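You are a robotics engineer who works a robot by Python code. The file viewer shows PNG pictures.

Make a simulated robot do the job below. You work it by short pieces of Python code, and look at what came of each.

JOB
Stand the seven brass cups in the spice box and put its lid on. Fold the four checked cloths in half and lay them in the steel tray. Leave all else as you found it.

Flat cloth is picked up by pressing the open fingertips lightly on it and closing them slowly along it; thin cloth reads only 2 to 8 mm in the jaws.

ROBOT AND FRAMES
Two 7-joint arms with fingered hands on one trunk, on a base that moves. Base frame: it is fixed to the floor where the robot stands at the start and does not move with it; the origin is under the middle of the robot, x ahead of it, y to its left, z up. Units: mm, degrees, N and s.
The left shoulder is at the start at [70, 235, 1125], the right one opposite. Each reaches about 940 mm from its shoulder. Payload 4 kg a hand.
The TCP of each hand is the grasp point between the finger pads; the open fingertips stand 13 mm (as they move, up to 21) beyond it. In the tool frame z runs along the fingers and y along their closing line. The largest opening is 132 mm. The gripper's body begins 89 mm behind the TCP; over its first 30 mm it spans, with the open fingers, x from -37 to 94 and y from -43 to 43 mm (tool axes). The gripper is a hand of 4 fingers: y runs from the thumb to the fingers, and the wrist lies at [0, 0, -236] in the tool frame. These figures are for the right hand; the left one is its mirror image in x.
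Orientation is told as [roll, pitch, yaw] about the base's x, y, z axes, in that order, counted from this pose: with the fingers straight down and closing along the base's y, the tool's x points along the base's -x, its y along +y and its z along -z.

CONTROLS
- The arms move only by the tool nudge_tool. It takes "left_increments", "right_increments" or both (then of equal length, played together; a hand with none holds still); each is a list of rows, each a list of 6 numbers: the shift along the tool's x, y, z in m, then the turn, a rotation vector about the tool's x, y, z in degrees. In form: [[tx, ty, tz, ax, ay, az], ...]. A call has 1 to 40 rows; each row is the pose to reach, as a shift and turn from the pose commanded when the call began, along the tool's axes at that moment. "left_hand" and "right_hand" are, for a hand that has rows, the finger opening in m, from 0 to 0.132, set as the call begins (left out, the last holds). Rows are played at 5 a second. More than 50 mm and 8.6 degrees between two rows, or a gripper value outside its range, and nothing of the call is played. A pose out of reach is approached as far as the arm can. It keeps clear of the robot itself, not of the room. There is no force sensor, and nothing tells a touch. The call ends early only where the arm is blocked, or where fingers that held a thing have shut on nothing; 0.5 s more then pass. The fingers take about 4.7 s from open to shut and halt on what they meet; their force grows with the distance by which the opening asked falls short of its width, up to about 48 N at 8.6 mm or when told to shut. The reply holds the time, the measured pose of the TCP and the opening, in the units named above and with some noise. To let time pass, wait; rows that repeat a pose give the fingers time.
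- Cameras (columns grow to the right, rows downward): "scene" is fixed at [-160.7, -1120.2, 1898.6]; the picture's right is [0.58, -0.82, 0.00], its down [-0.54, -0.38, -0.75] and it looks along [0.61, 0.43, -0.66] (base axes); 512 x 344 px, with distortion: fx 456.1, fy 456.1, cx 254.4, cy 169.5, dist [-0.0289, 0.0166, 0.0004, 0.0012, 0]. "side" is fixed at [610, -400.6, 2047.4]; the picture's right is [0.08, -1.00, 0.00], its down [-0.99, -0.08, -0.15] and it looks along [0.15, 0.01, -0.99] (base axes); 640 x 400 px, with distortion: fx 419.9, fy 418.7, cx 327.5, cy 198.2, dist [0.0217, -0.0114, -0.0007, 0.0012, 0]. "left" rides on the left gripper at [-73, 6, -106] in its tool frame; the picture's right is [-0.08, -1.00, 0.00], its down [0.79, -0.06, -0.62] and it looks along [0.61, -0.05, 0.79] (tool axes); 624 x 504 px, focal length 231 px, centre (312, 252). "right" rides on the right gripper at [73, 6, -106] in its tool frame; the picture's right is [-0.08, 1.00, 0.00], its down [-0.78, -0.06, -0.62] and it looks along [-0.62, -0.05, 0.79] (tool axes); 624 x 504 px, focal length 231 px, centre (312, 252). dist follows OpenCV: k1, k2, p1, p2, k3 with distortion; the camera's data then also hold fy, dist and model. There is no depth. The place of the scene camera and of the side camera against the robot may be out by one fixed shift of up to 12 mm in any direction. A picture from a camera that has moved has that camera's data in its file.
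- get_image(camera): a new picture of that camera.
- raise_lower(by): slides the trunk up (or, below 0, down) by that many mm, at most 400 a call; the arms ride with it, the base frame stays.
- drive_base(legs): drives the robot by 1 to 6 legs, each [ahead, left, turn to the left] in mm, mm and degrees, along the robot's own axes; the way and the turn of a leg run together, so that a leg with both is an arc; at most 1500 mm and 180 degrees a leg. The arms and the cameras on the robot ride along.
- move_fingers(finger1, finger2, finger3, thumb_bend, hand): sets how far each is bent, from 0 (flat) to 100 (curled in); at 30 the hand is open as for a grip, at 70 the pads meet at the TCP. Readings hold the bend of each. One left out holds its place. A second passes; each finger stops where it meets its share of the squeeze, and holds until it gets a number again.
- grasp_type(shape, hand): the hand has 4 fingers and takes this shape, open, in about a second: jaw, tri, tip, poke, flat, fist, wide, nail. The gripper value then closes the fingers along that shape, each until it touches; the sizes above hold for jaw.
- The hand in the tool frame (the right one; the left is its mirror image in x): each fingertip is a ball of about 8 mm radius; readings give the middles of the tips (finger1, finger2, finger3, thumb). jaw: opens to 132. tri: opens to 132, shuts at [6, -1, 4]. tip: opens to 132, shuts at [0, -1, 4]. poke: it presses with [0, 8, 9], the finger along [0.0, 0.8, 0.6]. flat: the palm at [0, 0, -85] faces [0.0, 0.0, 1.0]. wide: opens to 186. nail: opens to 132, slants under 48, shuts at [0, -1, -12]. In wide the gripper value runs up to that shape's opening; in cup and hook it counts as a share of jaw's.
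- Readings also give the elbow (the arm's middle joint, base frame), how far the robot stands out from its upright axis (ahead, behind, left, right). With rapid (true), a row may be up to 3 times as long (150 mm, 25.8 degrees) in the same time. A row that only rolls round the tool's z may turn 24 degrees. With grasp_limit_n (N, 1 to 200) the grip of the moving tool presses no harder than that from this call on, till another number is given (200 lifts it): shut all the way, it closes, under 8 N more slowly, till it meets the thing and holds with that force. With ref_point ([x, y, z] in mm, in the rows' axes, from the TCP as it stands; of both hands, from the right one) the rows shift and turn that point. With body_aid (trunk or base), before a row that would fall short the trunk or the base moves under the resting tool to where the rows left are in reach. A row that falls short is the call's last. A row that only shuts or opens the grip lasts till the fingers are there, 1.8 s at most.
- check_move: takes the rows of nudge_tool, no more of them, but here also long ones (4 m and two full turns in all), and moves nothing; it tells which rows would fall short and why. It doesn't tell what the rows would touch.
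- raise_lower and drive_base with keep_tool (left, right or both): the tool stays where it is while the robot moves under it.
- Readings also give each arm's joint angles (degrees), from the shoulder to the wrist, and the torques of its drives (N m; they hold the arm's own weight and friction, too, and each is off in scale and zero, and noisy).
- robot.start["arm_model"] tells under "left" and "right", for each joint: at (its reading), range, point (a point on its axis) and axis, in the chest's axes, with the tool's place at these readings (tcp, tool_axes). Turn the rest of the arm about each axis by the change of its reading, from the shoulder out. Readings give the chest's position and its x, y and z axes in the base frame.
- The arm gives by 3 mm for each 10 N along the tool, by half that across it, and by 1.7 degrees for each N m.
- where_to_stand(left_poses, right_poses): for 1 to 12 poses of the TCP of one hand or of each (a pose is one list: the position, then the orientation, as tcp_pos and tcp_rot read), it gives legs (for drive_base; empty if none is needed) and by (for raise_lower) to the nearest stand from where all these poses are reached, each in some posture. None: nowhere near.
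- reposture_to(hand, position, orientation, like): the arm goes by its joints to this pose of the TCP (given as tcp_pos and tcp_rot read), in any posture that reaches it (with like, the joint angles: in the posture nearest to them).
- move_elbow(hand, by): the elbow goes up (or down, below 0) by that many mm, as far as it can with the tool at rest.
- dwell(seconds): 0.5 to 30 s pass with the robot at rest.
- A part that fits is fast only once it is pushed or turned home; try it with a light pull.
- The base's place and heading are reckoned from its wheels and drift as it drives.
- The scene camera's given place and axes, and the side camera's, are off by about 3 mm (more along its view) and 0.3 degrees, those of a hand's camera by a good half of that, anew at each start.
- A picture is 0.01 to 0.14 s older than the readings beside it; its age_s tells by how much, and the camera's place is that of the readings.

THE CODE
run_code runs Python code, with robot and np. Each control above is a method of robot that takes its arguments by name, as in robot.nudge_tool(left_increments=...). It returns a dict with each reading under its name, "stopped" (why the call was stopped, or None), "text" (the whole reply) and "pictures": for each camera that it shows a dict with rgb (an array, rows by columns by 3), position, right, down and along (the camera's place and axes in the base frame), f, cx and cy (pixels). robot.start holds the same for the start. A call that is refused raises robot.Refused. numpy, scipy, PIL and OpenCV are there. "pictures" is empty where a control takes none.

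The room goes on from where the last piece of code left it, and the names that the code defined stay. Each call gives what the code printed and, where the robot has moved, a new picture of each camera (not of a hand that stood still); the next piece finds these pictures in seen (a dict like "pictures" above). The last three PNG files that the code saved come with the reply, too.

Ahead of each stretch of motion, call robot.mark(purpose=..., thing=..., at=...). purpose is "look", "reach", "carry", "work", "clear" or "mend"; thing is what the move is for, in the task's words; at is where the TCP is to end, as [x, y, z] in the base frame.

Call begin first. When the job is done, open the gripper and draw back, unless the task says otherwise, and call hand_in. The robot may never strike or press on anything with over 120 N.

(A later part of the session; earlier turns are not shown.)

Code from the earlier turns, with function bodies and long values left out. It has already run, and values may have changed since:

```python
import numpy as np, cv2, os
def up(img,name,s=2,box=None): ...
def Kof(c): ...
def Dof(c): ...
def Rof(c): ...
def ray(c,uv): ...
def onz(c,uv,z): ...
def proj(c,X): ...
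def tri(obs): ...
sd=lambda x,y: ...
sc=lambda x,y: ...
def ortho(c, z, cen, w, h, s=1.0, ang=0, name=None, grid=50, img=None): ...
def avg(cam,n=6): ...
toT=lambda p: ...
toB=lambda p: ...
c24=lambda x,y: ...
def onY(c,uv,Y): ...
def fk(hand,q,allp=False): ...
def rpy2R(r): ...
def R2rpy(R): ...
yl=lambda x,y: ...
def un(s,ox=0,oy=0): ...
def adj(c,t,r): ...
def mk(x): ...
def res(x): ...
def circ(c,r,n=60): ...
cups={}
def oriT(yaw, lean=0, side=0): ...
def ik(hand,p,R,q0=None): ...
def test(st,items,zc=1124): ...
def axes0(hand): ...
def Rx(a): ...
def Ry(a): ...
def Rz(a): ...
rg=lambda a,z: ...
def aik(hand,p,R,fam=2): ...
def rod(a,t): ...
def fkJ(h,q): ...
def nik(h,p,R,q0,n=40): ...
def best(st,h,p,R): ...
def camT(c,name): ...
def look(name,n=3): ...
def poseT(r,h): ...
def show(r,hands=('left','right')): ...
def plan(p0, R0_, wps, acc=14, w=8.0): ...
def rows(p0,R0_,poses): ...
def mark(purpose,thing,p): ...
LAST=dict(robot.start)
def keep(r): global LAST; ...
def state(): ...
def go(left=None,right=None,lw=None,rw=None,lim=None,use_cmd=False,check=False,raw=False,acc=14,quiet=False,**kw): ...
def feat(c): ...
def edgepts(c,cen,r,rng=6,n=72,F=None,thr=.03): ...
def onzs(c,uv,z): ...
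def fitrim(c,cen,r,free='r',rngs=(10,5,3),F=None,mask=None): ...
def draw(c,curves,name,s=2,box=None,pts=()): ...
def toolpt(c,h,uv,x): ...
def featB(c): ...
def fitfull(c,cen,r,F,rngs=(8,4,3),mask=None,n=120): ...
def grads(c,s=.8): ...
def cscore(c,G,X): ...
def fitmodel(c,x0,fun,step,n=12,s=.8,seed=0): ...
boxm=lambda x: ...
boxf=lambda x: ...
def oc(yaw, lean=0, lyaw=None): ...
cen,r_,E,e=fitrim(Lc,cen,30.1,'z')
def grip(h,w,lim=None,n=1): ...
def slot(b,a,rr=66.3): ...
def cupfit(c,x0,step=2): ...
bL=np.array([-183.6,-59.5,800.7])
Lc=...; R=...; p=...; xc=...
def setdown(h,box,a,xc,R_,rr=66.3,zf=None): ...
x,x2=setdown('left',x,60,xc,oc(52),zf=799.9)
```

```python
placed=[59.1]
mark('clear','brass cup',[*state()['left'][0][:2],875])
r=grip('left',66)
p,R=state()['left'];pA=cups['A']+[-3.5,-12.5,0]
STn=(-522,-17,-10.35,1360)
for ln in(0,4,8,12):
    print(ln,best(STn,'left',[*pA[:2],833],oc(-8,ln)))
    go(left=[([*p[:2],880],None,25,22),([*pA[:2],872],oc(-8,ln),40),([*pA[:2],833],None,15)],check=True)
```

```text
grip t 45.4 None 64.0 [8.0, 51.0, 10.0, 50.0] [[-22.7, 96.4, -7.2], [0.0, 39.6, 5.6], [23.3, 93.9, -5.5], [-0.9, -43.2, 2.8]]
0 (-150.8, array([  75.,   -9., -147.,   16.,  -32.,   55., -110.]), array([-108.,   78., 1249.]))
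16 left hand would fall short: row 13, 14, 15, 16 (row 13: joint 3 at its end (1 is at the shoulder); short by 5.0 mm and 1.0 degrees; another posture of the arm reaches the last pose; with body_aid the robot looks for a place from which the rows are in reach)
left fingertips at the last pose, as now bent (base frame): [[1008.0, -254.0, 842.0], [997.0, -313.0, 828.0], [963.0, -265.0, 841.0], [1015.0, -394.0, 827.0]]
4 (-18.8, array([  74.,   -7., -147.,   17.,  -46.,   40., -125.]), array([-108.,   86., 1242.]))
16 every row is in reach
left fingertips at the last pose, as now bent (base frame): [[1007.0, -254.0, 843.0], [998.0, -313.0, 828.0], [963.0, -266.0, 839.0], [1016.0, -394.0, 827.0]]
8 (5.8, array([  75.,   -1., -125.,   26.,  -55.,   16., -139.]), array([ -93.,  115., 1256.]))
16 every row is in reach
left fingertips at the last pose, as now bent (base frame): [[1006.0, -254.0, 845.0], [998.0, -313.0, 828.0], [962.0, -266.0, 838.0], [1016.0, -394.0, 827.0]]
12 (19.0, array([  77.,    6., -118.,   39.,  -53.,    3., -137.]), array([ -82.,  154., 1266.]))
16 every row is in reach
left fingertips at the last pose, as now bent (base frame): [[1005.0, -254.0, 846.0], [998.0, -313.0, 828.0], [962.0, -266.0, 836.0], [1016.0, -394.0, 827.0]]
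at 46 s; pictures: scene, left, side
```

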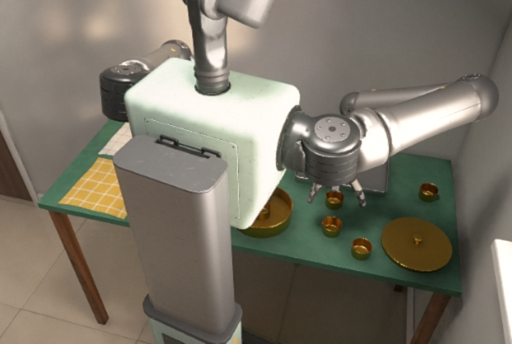

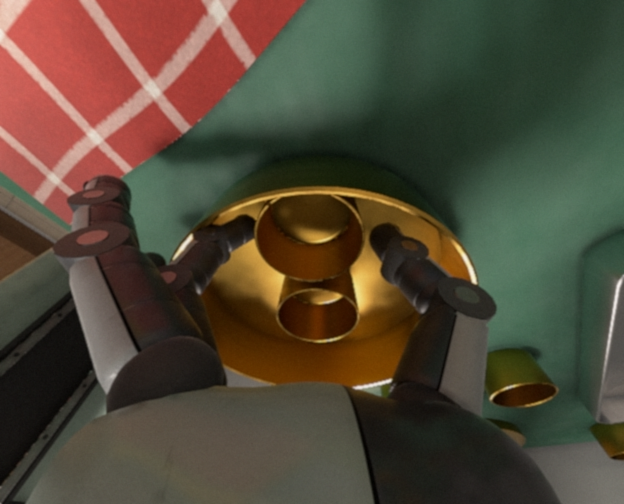

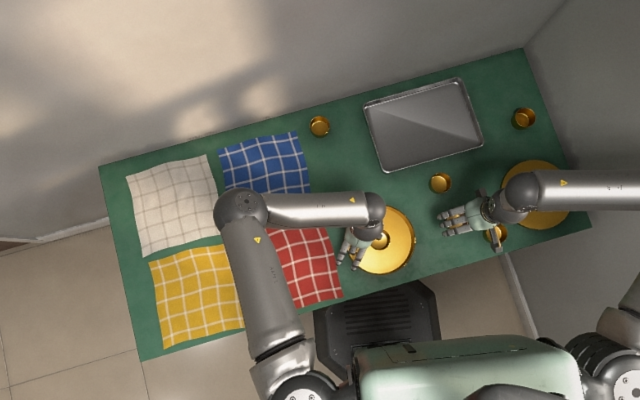

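```python
Lc=look('left');p,R=state()['left'];x,_=fitmodel(Lc,x,boxf,[2,2,2],n=3);x2=cupfit(Lc,p+R@[1,2,-3.5],2.5);d=x2-x
print('box',x,'cup',x2,'in tool',R.T@(x2-p),'r %.1f a %.1f dz %.1f'%(np.hypot(*d[:2]),np.degrees(np.arctan2(d[1],d[0])),d[2]))
up(Lc['rgb'],'L.png',6,(190,160,430,350))
```

```text
box [-182.8  -60.3  799.2] cup [-150.4   -0.8  841.6] in tool [-0.5  1.9 -4.9] r 67.8 a 61.4 dz 42.4
at 46 s; pictures: L.png
```

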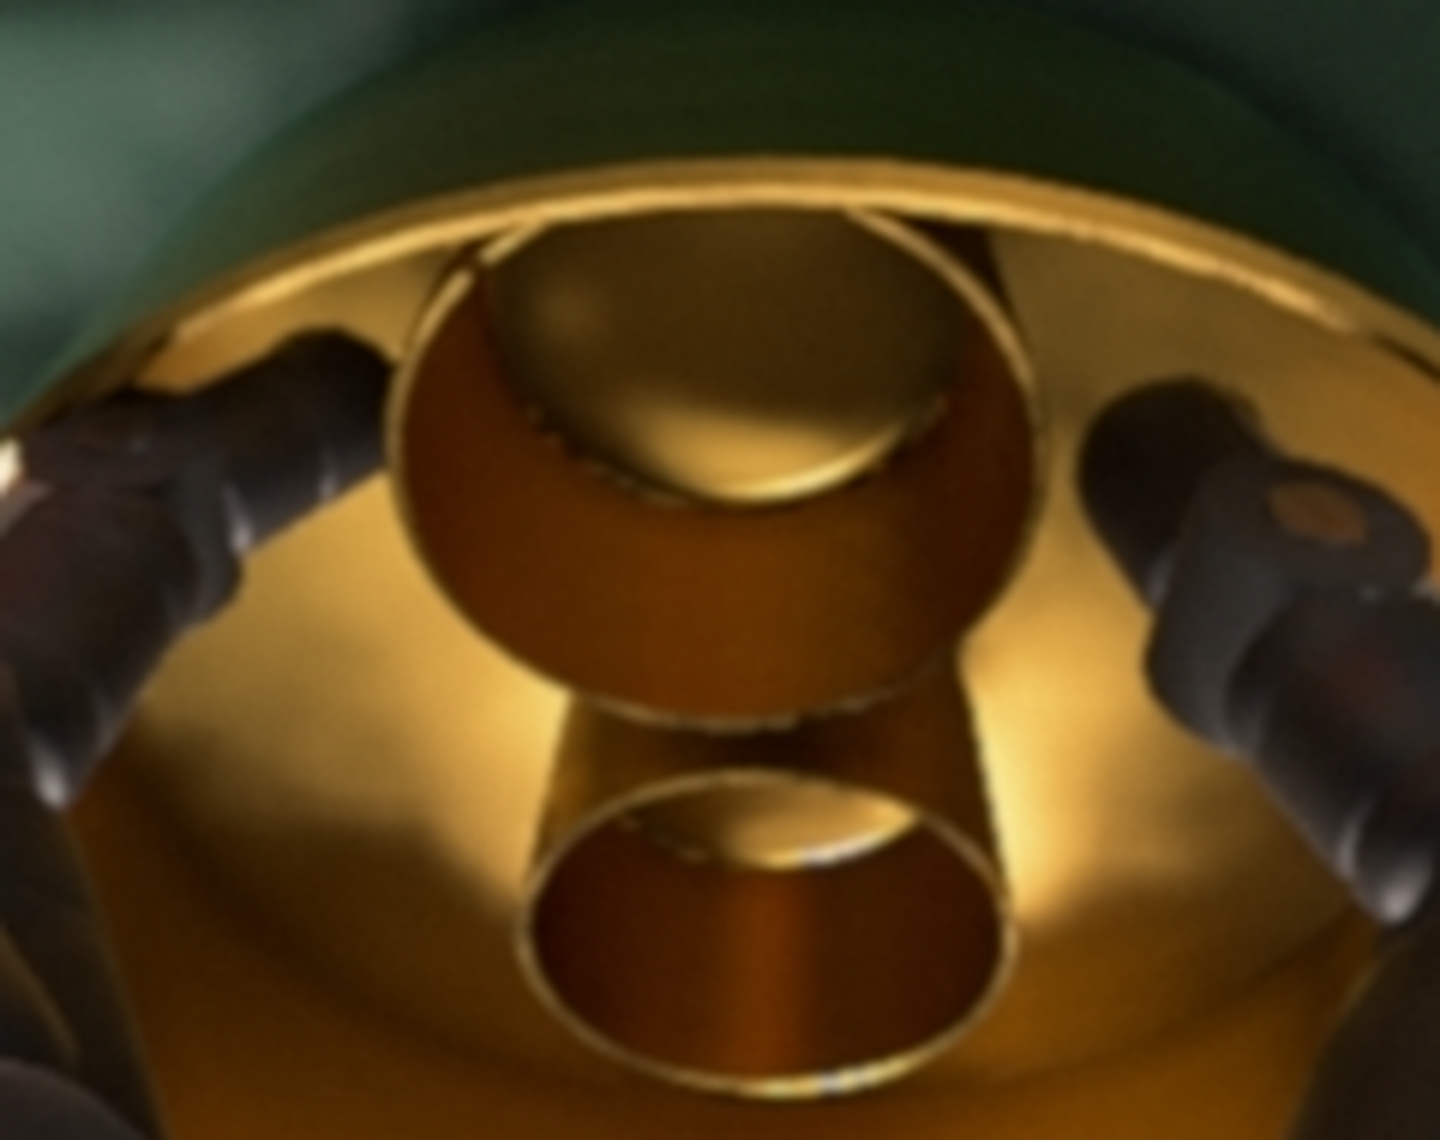

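```python
placed=[61.4];bL=np.array([-182.8,-60.3,799.5])
p,R=state()['left']
mark('reach','brass cup',[*pA[:2],834])
def oc(yaw,lean=0,roll=2): return Rz(np.radians(yaw))@oriT(0,lean)@Rx(np.radians(-roll))
r=go(left=[([*p[:2],852],None,12,5),([*p[:2],882],None,25,20),([*pA[:2],870],oc(-8,7,3.5),40)])
Lc=look('left');cen,r_,E,e=fitrim(Lc,pA,30.1,'z');print(cen,r_,e);print(fitrim(Lc,[*cen[:2],835.2],30.1,'r')[:2]);draw(Lc,[circ(cen,r_)],'L.png',2,None,[E])
S2=look('side');up(S2['rgb'],'S.png',9,(330,185,450,285))
```

```text
rows 14
t 49.7 stopped None chest [353.0, -627.7, 1360.3]
left [192.5  11.8 868. ] [ 3.5 -6.6 -7.7] w 65.3 q [  83.    3. -127.   40.  -56.   16. -131.] el [ -74.  136. 1300.]
[194.9  12.  836. ] 30.1 0.2042917083773741
(array([194.7,  12.1, 835.2]), np.float64(30.23402143068401))
at 50 s; pictures: scene, left, side, L.png, S.png
```

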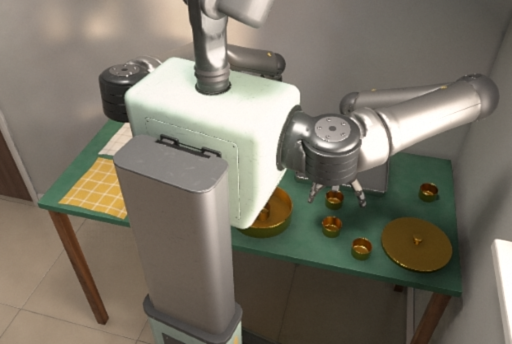

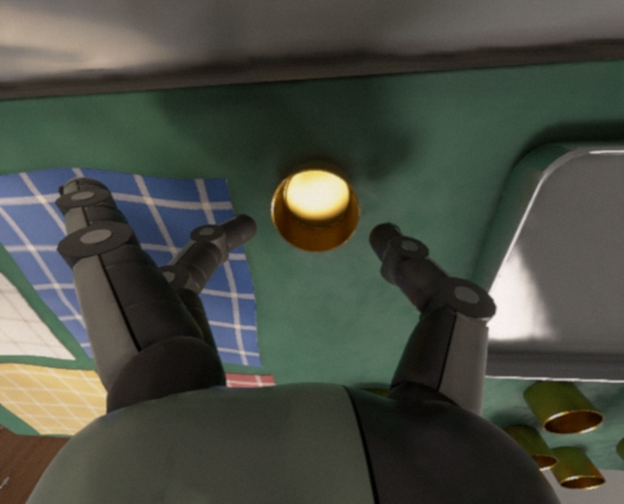

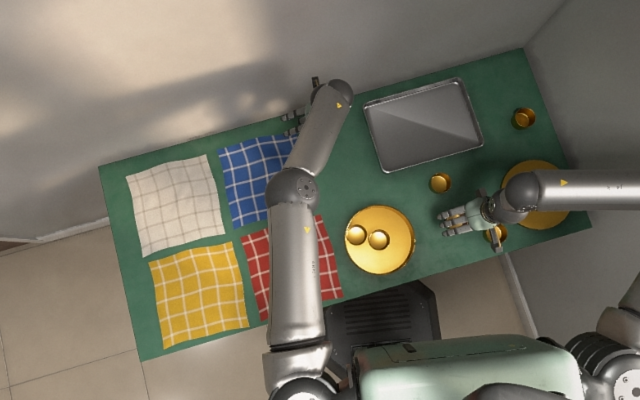

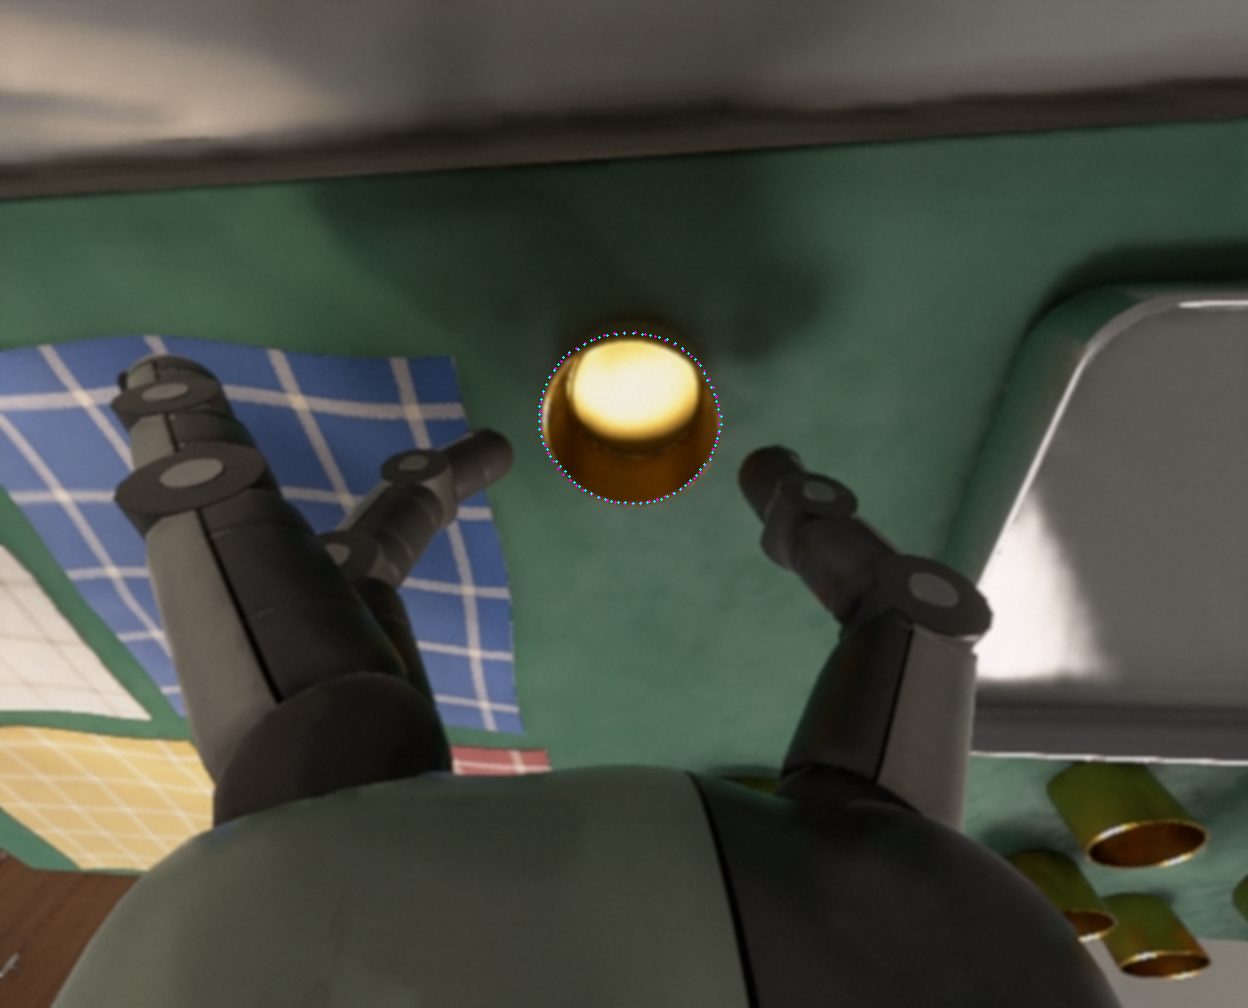

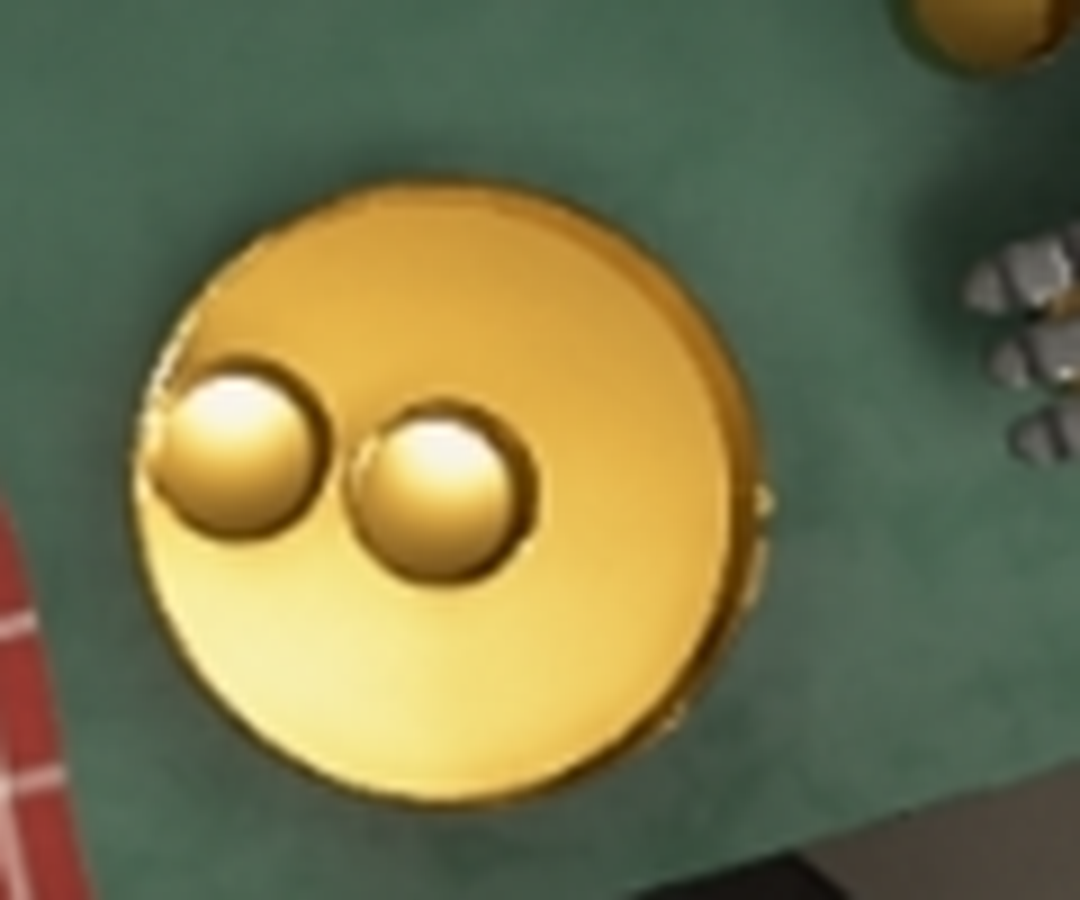

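```python
def pick(h,cen,R_,w=55,z=None):
    t=np.array([cen[0],cen[1],(cen[2] if z is None else z)-1.6])-R_@[0,0,4]*[1,1,0]+R_@[0,1.3,0]*[1,1,0]
    r=go(**{h:[(t,R_,16)],h[0]+'w':73},lim=6)
    c=look(h);cen2,r_,E,e=fitrim(c,cen,30.1,'z');p,R=state()[h];o=R.T@(cen2-p);print(cen2,'in tool',o,LAST[h+'_fingertips'])
    if abs(o[0])>3 or abs(o[1])>4.5 or not -4.5<o[2]<0: print('off');return False
    grip(h,w,6);return 52<LAST[h+'_gripper_width']<60
def hover(h,box,a,R_,via=None):
    p,R=state()[h];t=slot(box,a,65);mark('carry','brass cup',[*t,837])
    r=go(**{h:[([*p[:2],895],None,25,30)]+(via or [])+[([*t,893],R_,40,8),([*t,886],None,20)]});print(LAST[h+'_bend'],LAST[h+'_fingertips'])
    c=look(h);p,R=state()[h];x,sc_=fitmodel(c,box,boxf,[3,3,3],n=4);print('box',x,sc_)
    xc=cupfit(c,p+R@[0,-1,-2.5]);print('cup',xc,R.T@(xc-p));cv=boxf(x)+[circ(xc,30)]
    for b in placed: cv.append(circ([*slot(x,b,66.5),x[2]+40.4],30))
    draw(c,cv,'L.png',2.5,(0,0,624,400));return x,xc
if pick('left',cen,oc(-8,7,3.5),z=835.6): x,xc=hover('left',bL,1.5,oc(-5,7,3.5))
```

```text
rows 4
t 51.0 stopped None chest [353.1, -628.0, 1360.3]
left [194.9  11.7 834.7] [ 3.4 -7.  -8.2] w 71.3 q [  78.   -0. -131.   31.  -53.   19. -133.] el [ -85.  118. 1269.]
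[193.9  12.2 834.9] in tool [ 1.   0.4 -0.3] [[-23.1, 102.1, -12.0], [0.3, 44.1, 5.1], [23.4, 102.2, -12.5], [0.5, -45.5, 2.9]]
grip t 52.3 None 56.8 [1.0, 53.0, 2.0, 53.0] [[-22.8, 102.8, -11.6], [0.0, 35.9, 5.5], [23.4, 102.2, -12.5], [0.0, -37.9, 3.6]]
rows 13
t 56.1 stopped None chest [352.2, -628.4, 1360.1]
left [-118.3  -57.3  885.7] [ 3.7 -7.  -5.4] w 55.8 q [  85.    9. -116.  107.  -72.  -19.  -76.] el [ -67.  166. 1315.]
[1.0, 53.0, 1.0, 53.0] [[-22.8, 101.3, -11.5], [0.0, 35.9, 5.5], [23.4, 102.2, -12.5], [0.1, -36.9, 3.4]]
box [-184.   -57.6  799.4] 2.4426000674552126
cup [-119.8  -58.3  882.3] [ 1.8 -1.4  3.1]
at 56 s; pictures: scene, left, side, L.png
```

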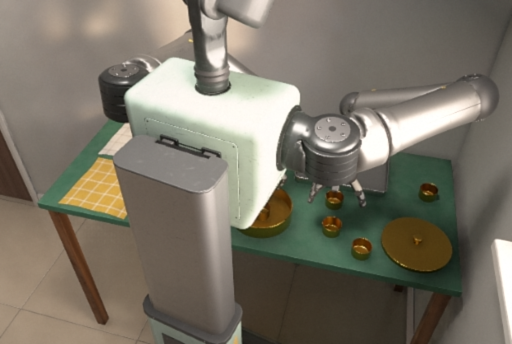

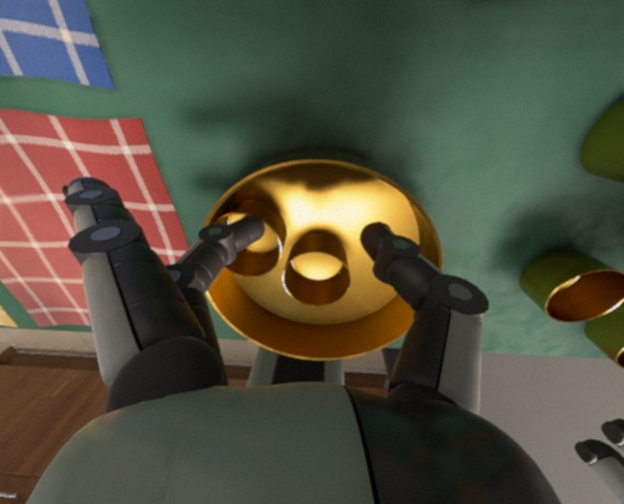

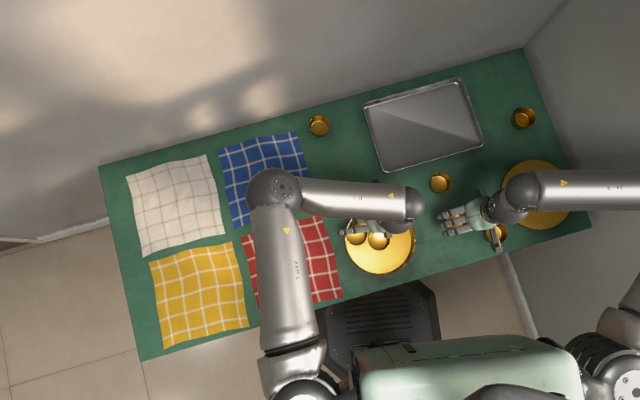

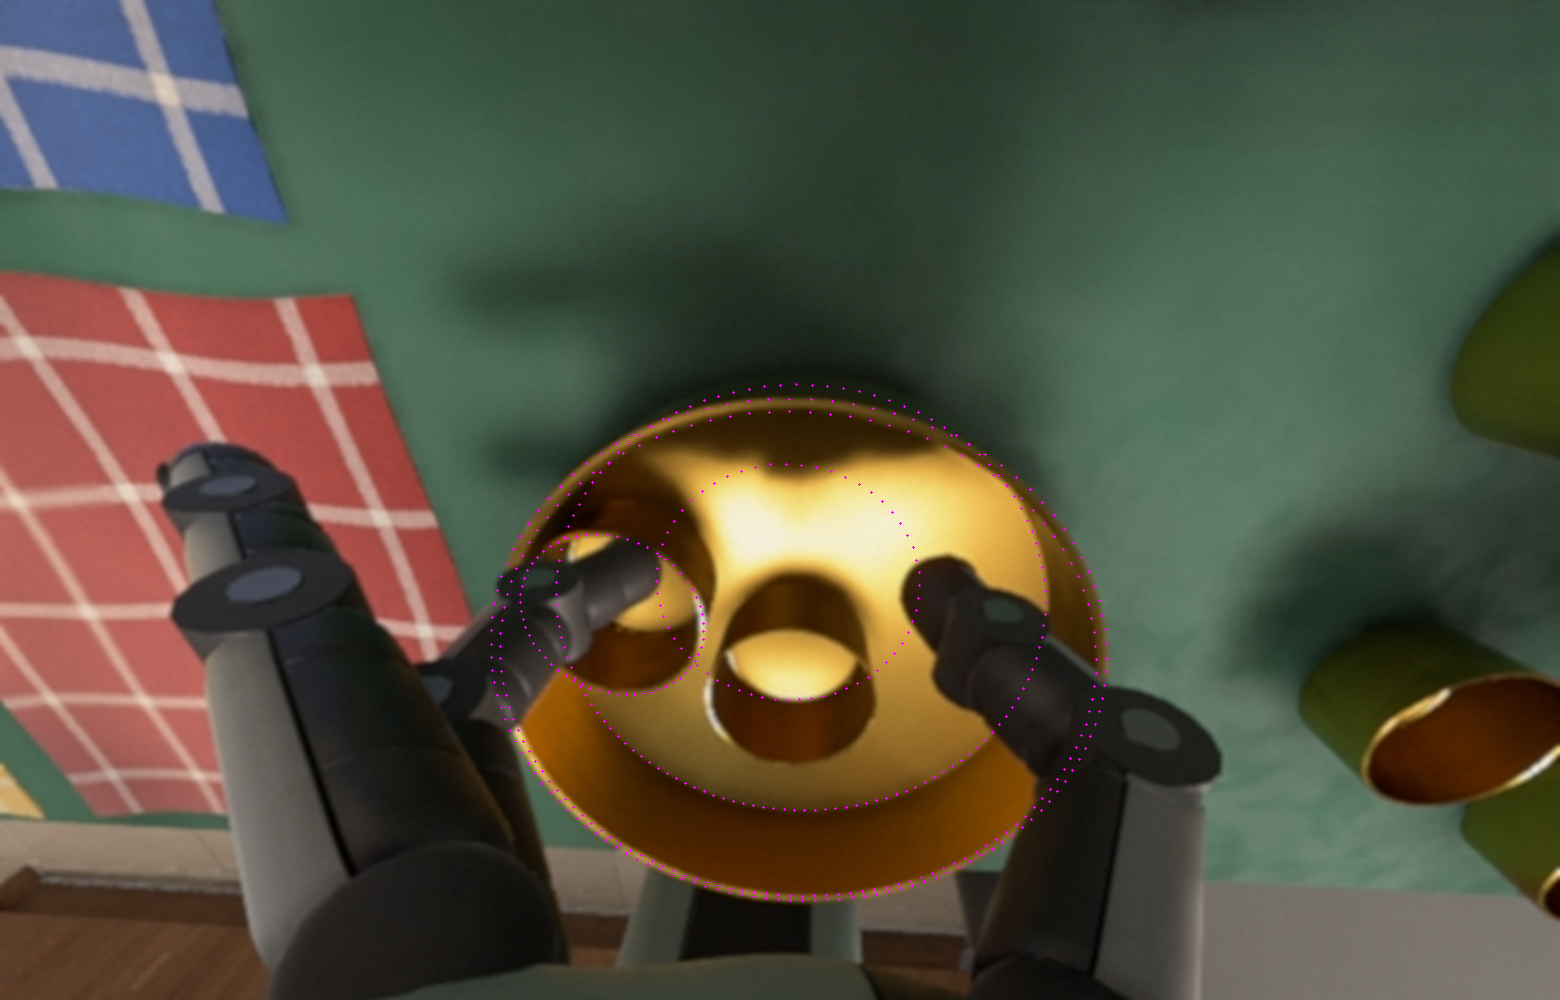

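```python
bL=np.array([-184,-57.6,799.4])
S2=look('side');a2=fitrim(S2,cups['A'],30,rngs=(3,2))[0];print(a2-cups['A'])
pA=np.array([194.3,12.1,835.2])+(a2-cups['A'])
mark('mend','brass cup',[*pA[:2],832])
r=go(left=[([*pA[:2],868],oc(-8,7,3.5),40)],lw=73)
Lc=look('left');cen,r_,E,e=fitrim(Lc,pA,30.1,'z');print(cen,r_,e);draw(Lc,[circ(cen,r_)],'L.png',2,None,[E])
```

```text
[2.  0.7 0. ]
rows 11
t 59.4 stopped None chest [353.0, -627.8, 1358.6]
left [195.9  13.9 868.4] [ 3.5 -7.  -7.8] w 72.3 q [  83.    3. -127.   39.  -57.   15. -132.] el [ -73.  137. 1298.]
[196.8  13.3 835.9] 30.1 0.23173404006090337
at 59 s; pictures: scene, left, side, L.png
```

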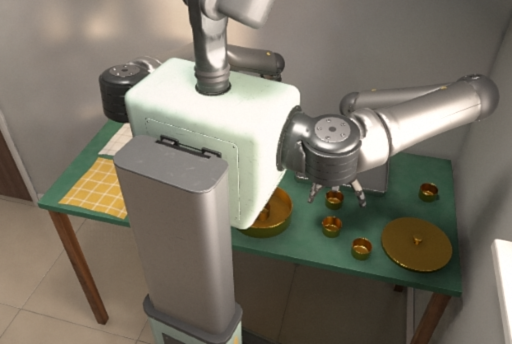

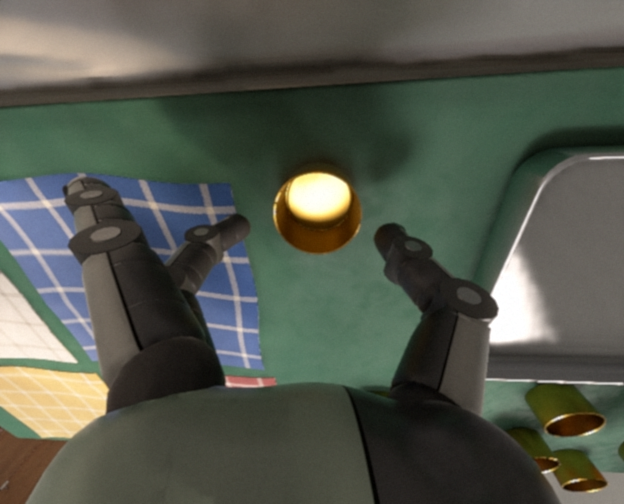

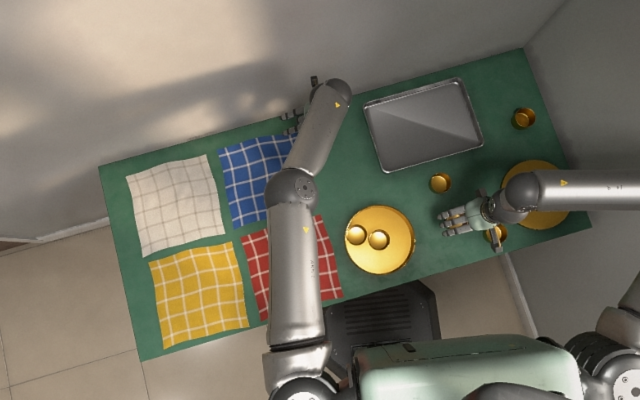

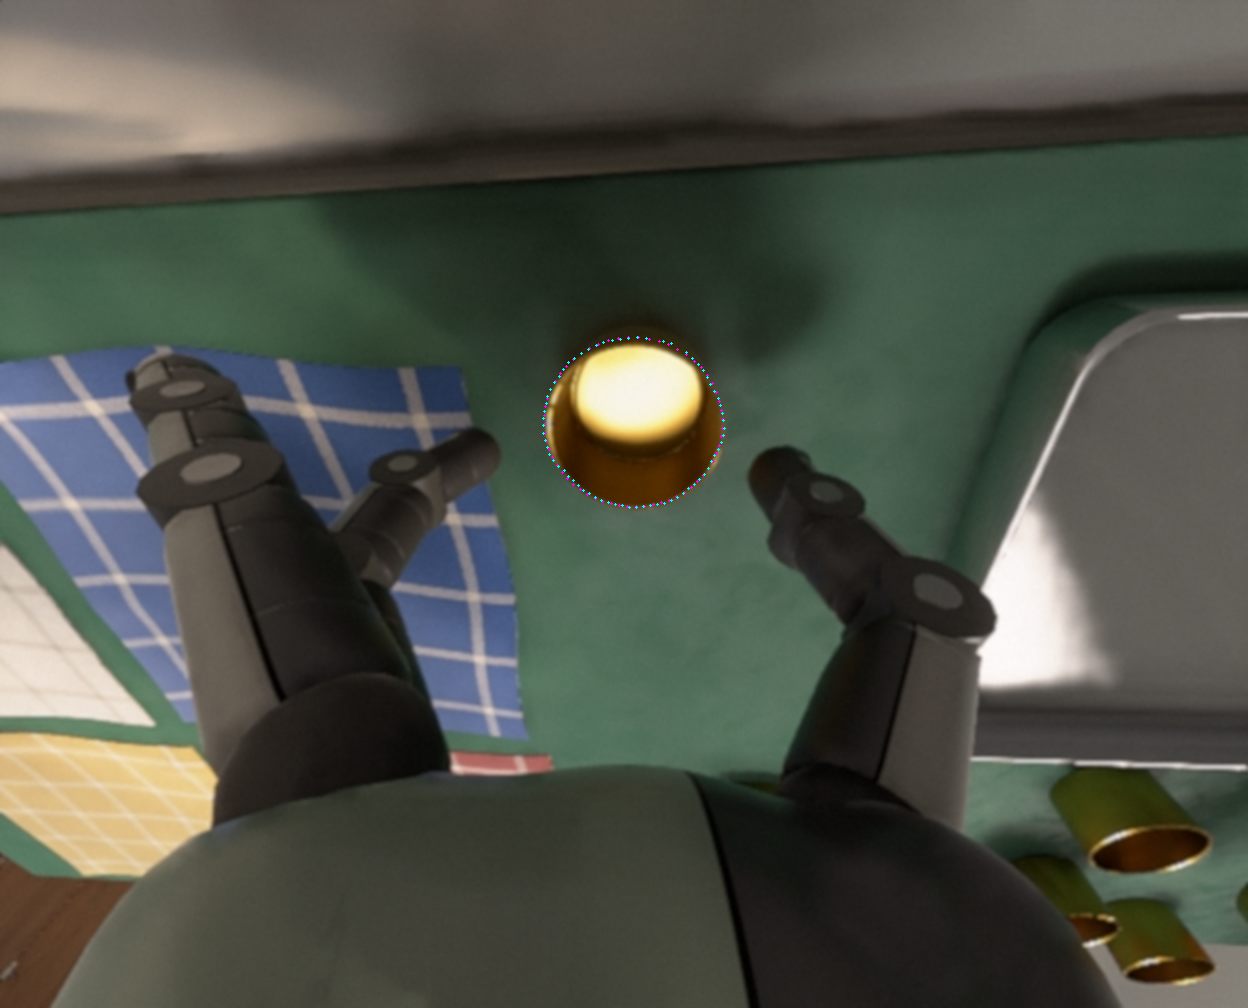

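```python
print(LAST['left_bend'],LAST['left_fingertips'])
def pick(h,cen,R_,w=51,z=None,dz=2.6):
    t=np.array([cen[0],cen[1],(cen[2] if z is None else z)-dz])-R_@[0,0,4]*[1,1,0]+R_@[0,1.0,0]*[1,1,0]
    r=go(**{h:[(t,R_,16)],h[0]+'w':73},lim=6)
    c=look(h);cen2,r_,E,e=fitrim(c,cen,30.1,'z');p,R=state()[h];o=R.T@(cen2-p);print(cen2,'in tool',o,LAST[h+'_fingertips'])
    if abs(o[0])>3 or abs(o[1])>4.5 or not -5<o[2]<-1.2: print('off');return False
    grip(h,w,6);return w+1<LAST[h+'_gripper_width']<58
ok=pick('left',[196.1,13.3,835.2],oc(-8,7,3.5),dz=3);print(ok)
Lc=look('left');up(Lc['rgb'],'L.png',4,(50,130,500,360))
```

```text
[1.0, 48.0, 1.0, 48.0] [[-22.8, 101.3, -11.5], [0.7, 44.2, 5.6], [23.4, 102.2, -12.5], [0.5, -46.7, 4.2]]
rows 4
t 60.5 stopped None chest [353.1, -628.0, 1358.6]
left [195.8  13.3 831.8] [ 3.6 -6.8 -8.2] w 72.3 q [  77.   -1. -131.   28.  -54.   20. -134.] el [ -88.  112. 1263.]
[195.9  13.  833.5] in tool [-0.3 -0.2 -1.7] [[-22.8, 101.3, -11.5], [0.7, 44.2, 5.6], [23.4, 102.2, -12.5], [0.5, -46.7, 4.2]]
grip t 62.0 None 53.5 [13.0, 55.0, 13.0, 53.0] [[-23.7, 89.4, -1.7], [0.0, 33.8, 5.3], [23.2, 90.2, -1.8], [0.1, -37.2, 3.6]]
True
at 62 s; pictures: scene, left, side, L.png
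```

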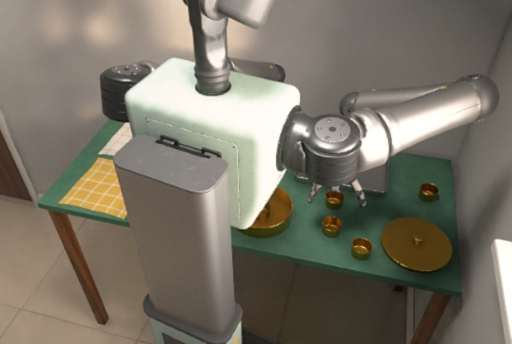

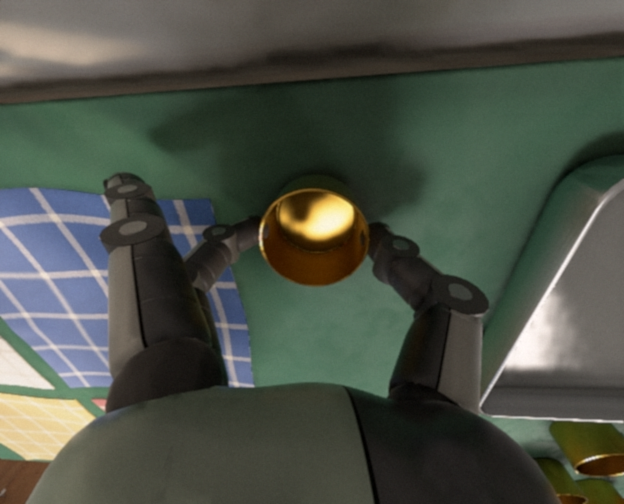

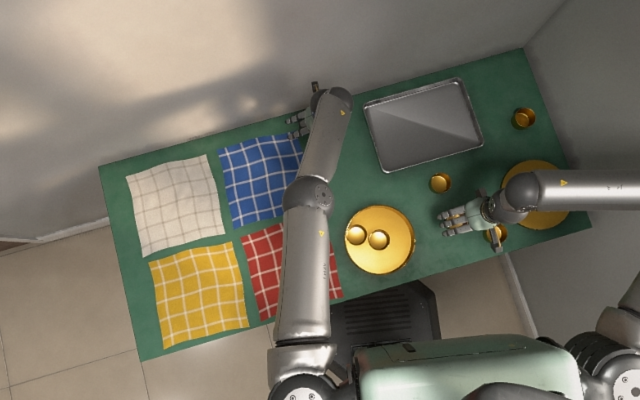

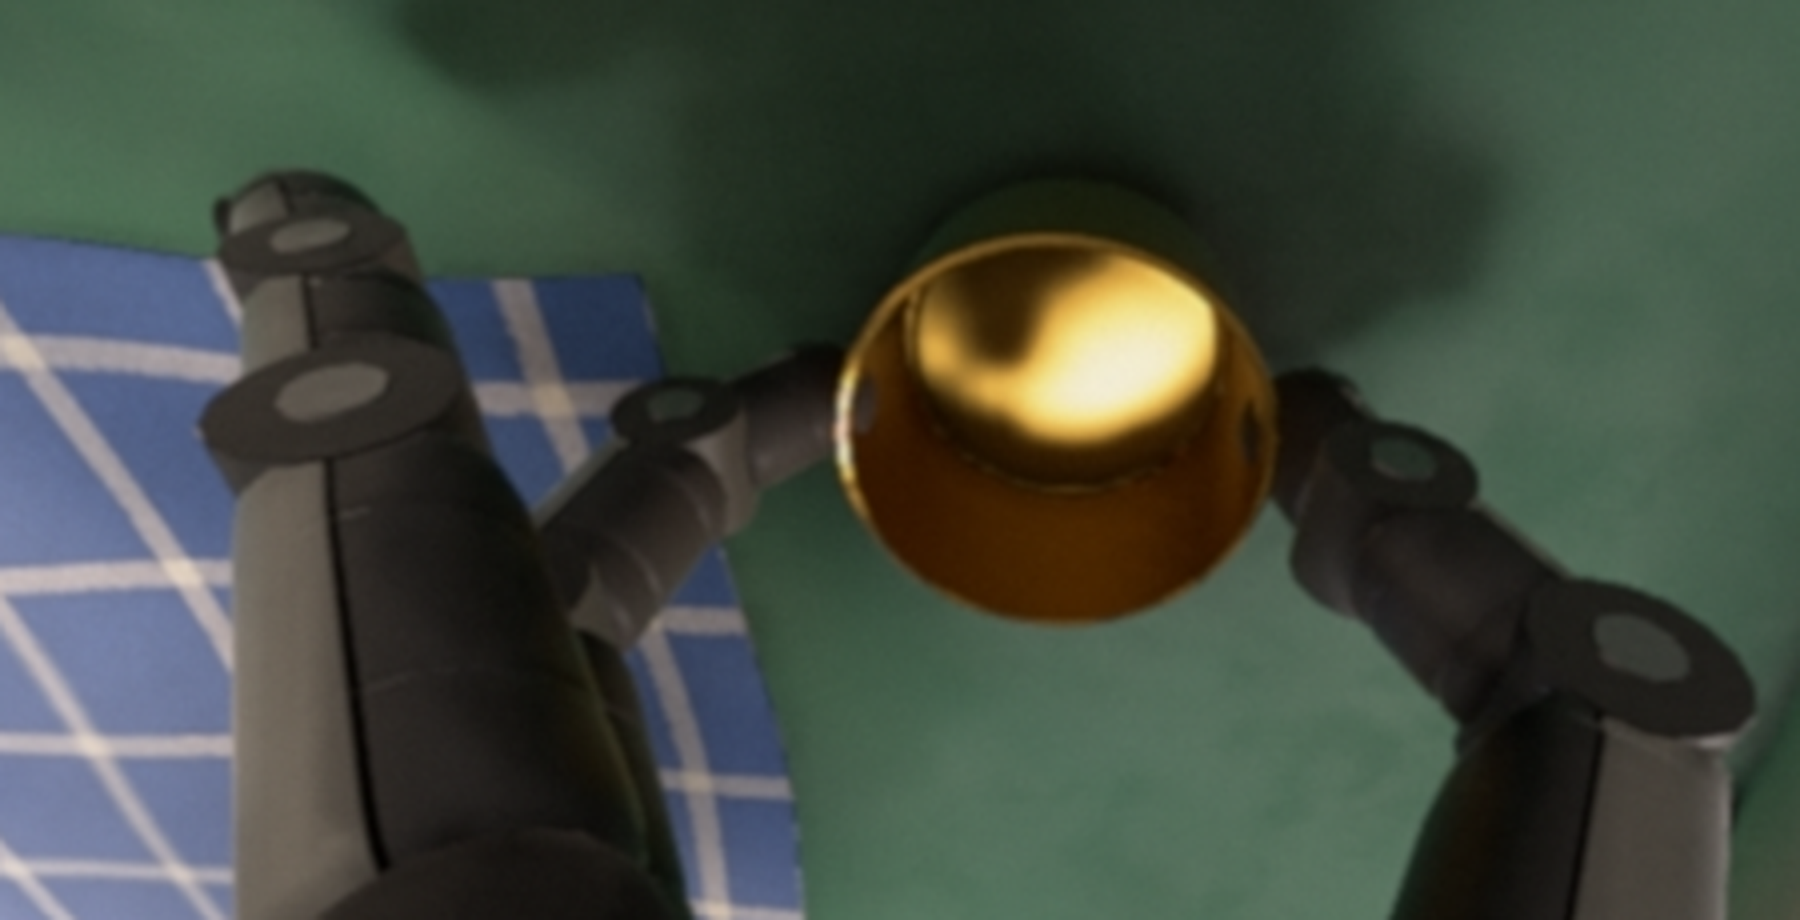

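```python
r=keep(robot.move_fingers(finger1=0,finger3=0,hand='left'));print(LAST['left_bend'],LAST['left_fingertips'])
x,xc=hover('left',bL,1.5,oc(-5,7,3.5))
```

```text
[13.0, 55.0, 11.0, 53.0] [[-23.7, 89.4, -1.7], [0.0, 33.8, 5.3], [23.2, 92.7, -4.0], [0.1, -37.2, 3.6]]
rows 14
t 66.9 stopped None chest [352.2, -628.1, 1358.8]
left [-119.8  -55.9  885.2] [ 3.1 -7.3 -5. ] w 114.2 q [  84.   10. -115.  108.  -72.  -20.  -76.] el [ -66.  171. 1311.]
[13.0, 55.0, 11.0, 53.0] [[-23.7, 89.4, -1.7], [0.0, 33.8, 5.3], [23.2, 92.7, -4.0], [0.1, -37.2, 3.6]]
box [-184.   -57.9  799.8] 2.469098311546901
cup [-120.9  -56.8  889.1] [ 0.5 -0.8 -4.1]
at 67 s; pictures: scene, left, side, L.png
```

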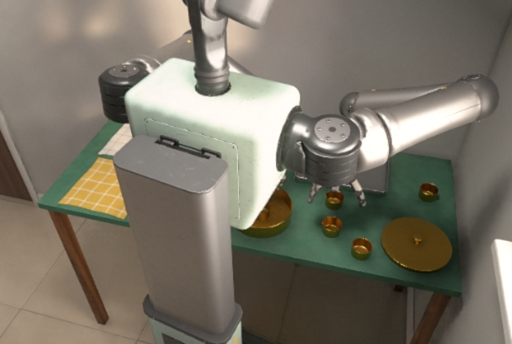

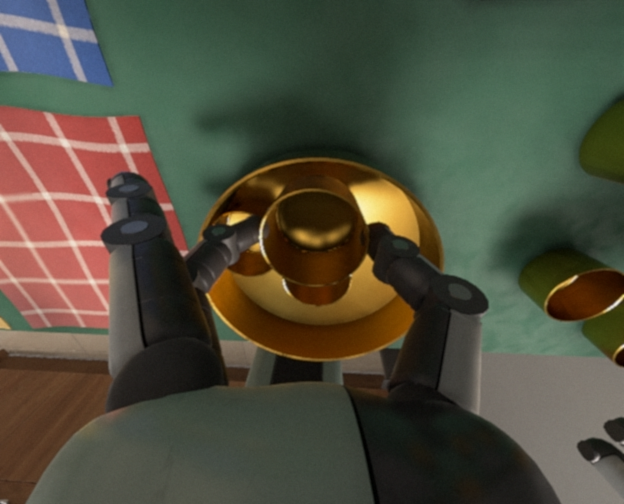

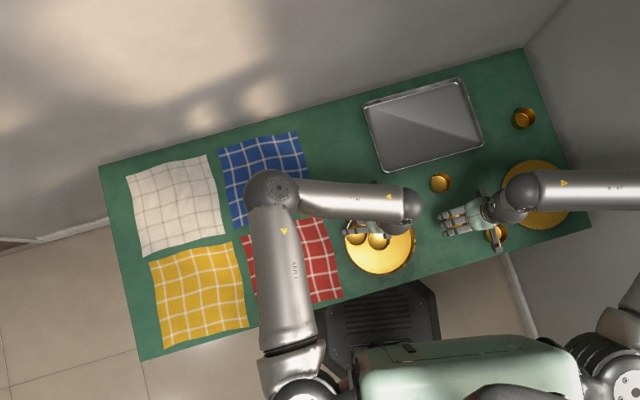

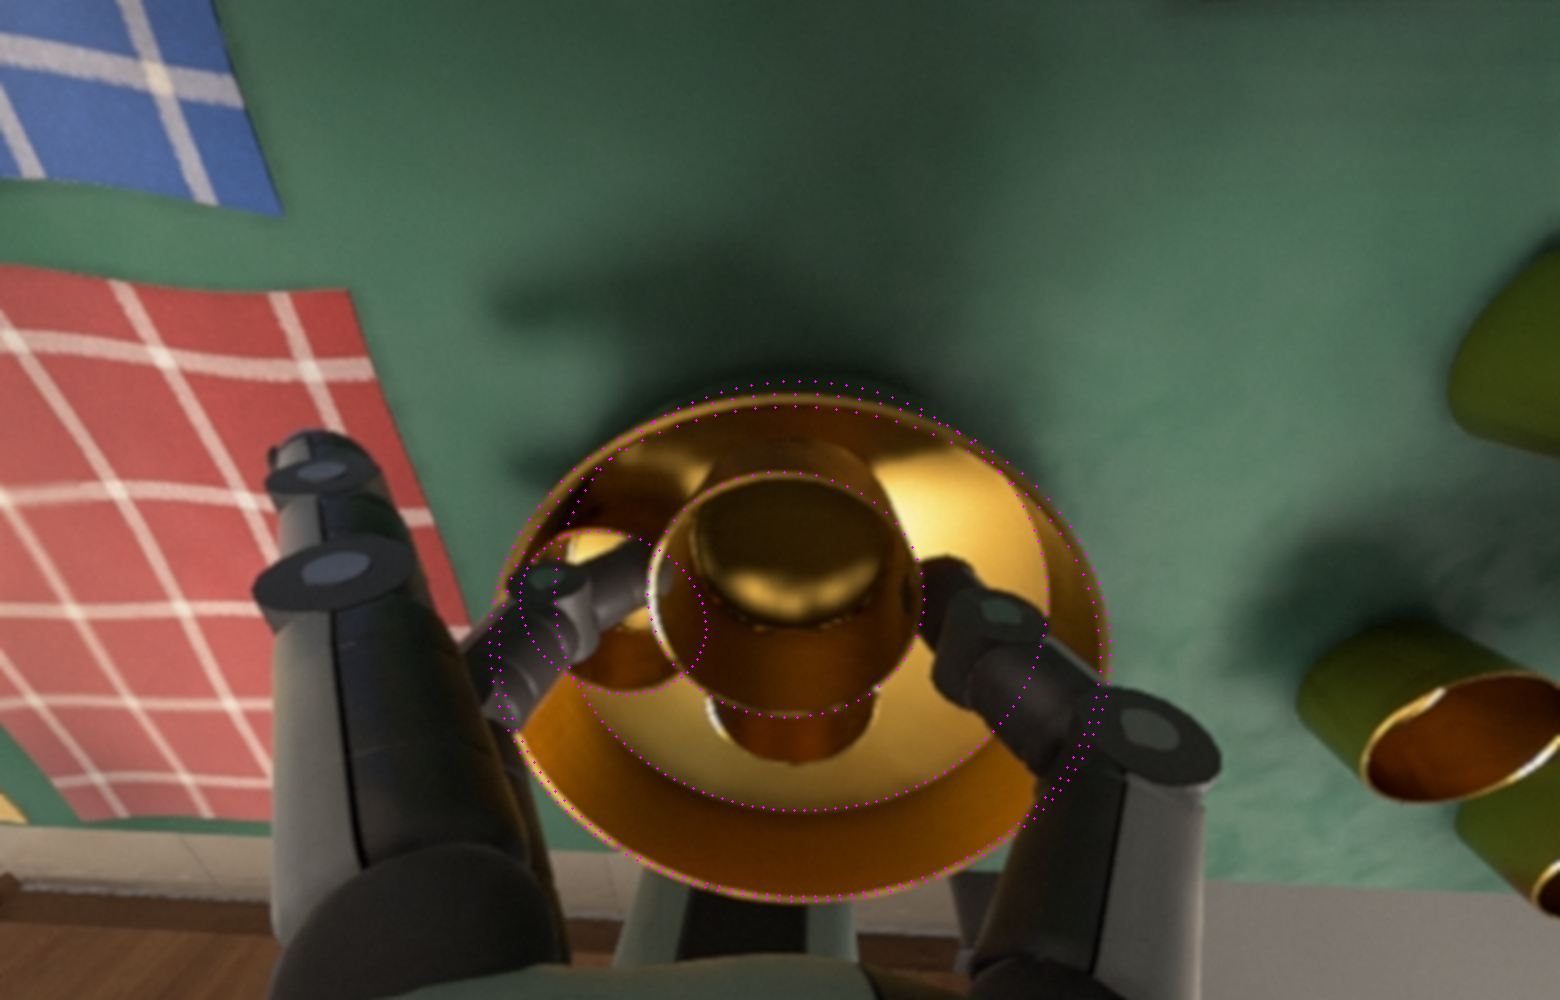

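```python
r=grip('left',51,25)
Lc=look('left');p,R=state()['left'];xc=cupfit(Lc,xc);print(R.T@(xc-p));up(Lc['rgb'],'L.png',4,(50,130,500,360))
```

```text
grip t 67.6 None 52.1 [11.0, 55.0, 11.0, 54.0] [[-23.0, 91.8, -3.2], [0.0, 33.8, 5.3], [22.2, 93.2, -4.3], [-0.2, -37.5, 3.1]]
[ 0.3 -0.6 -4.5]
at 68 s; pictures: scene, left, side, L.png
```

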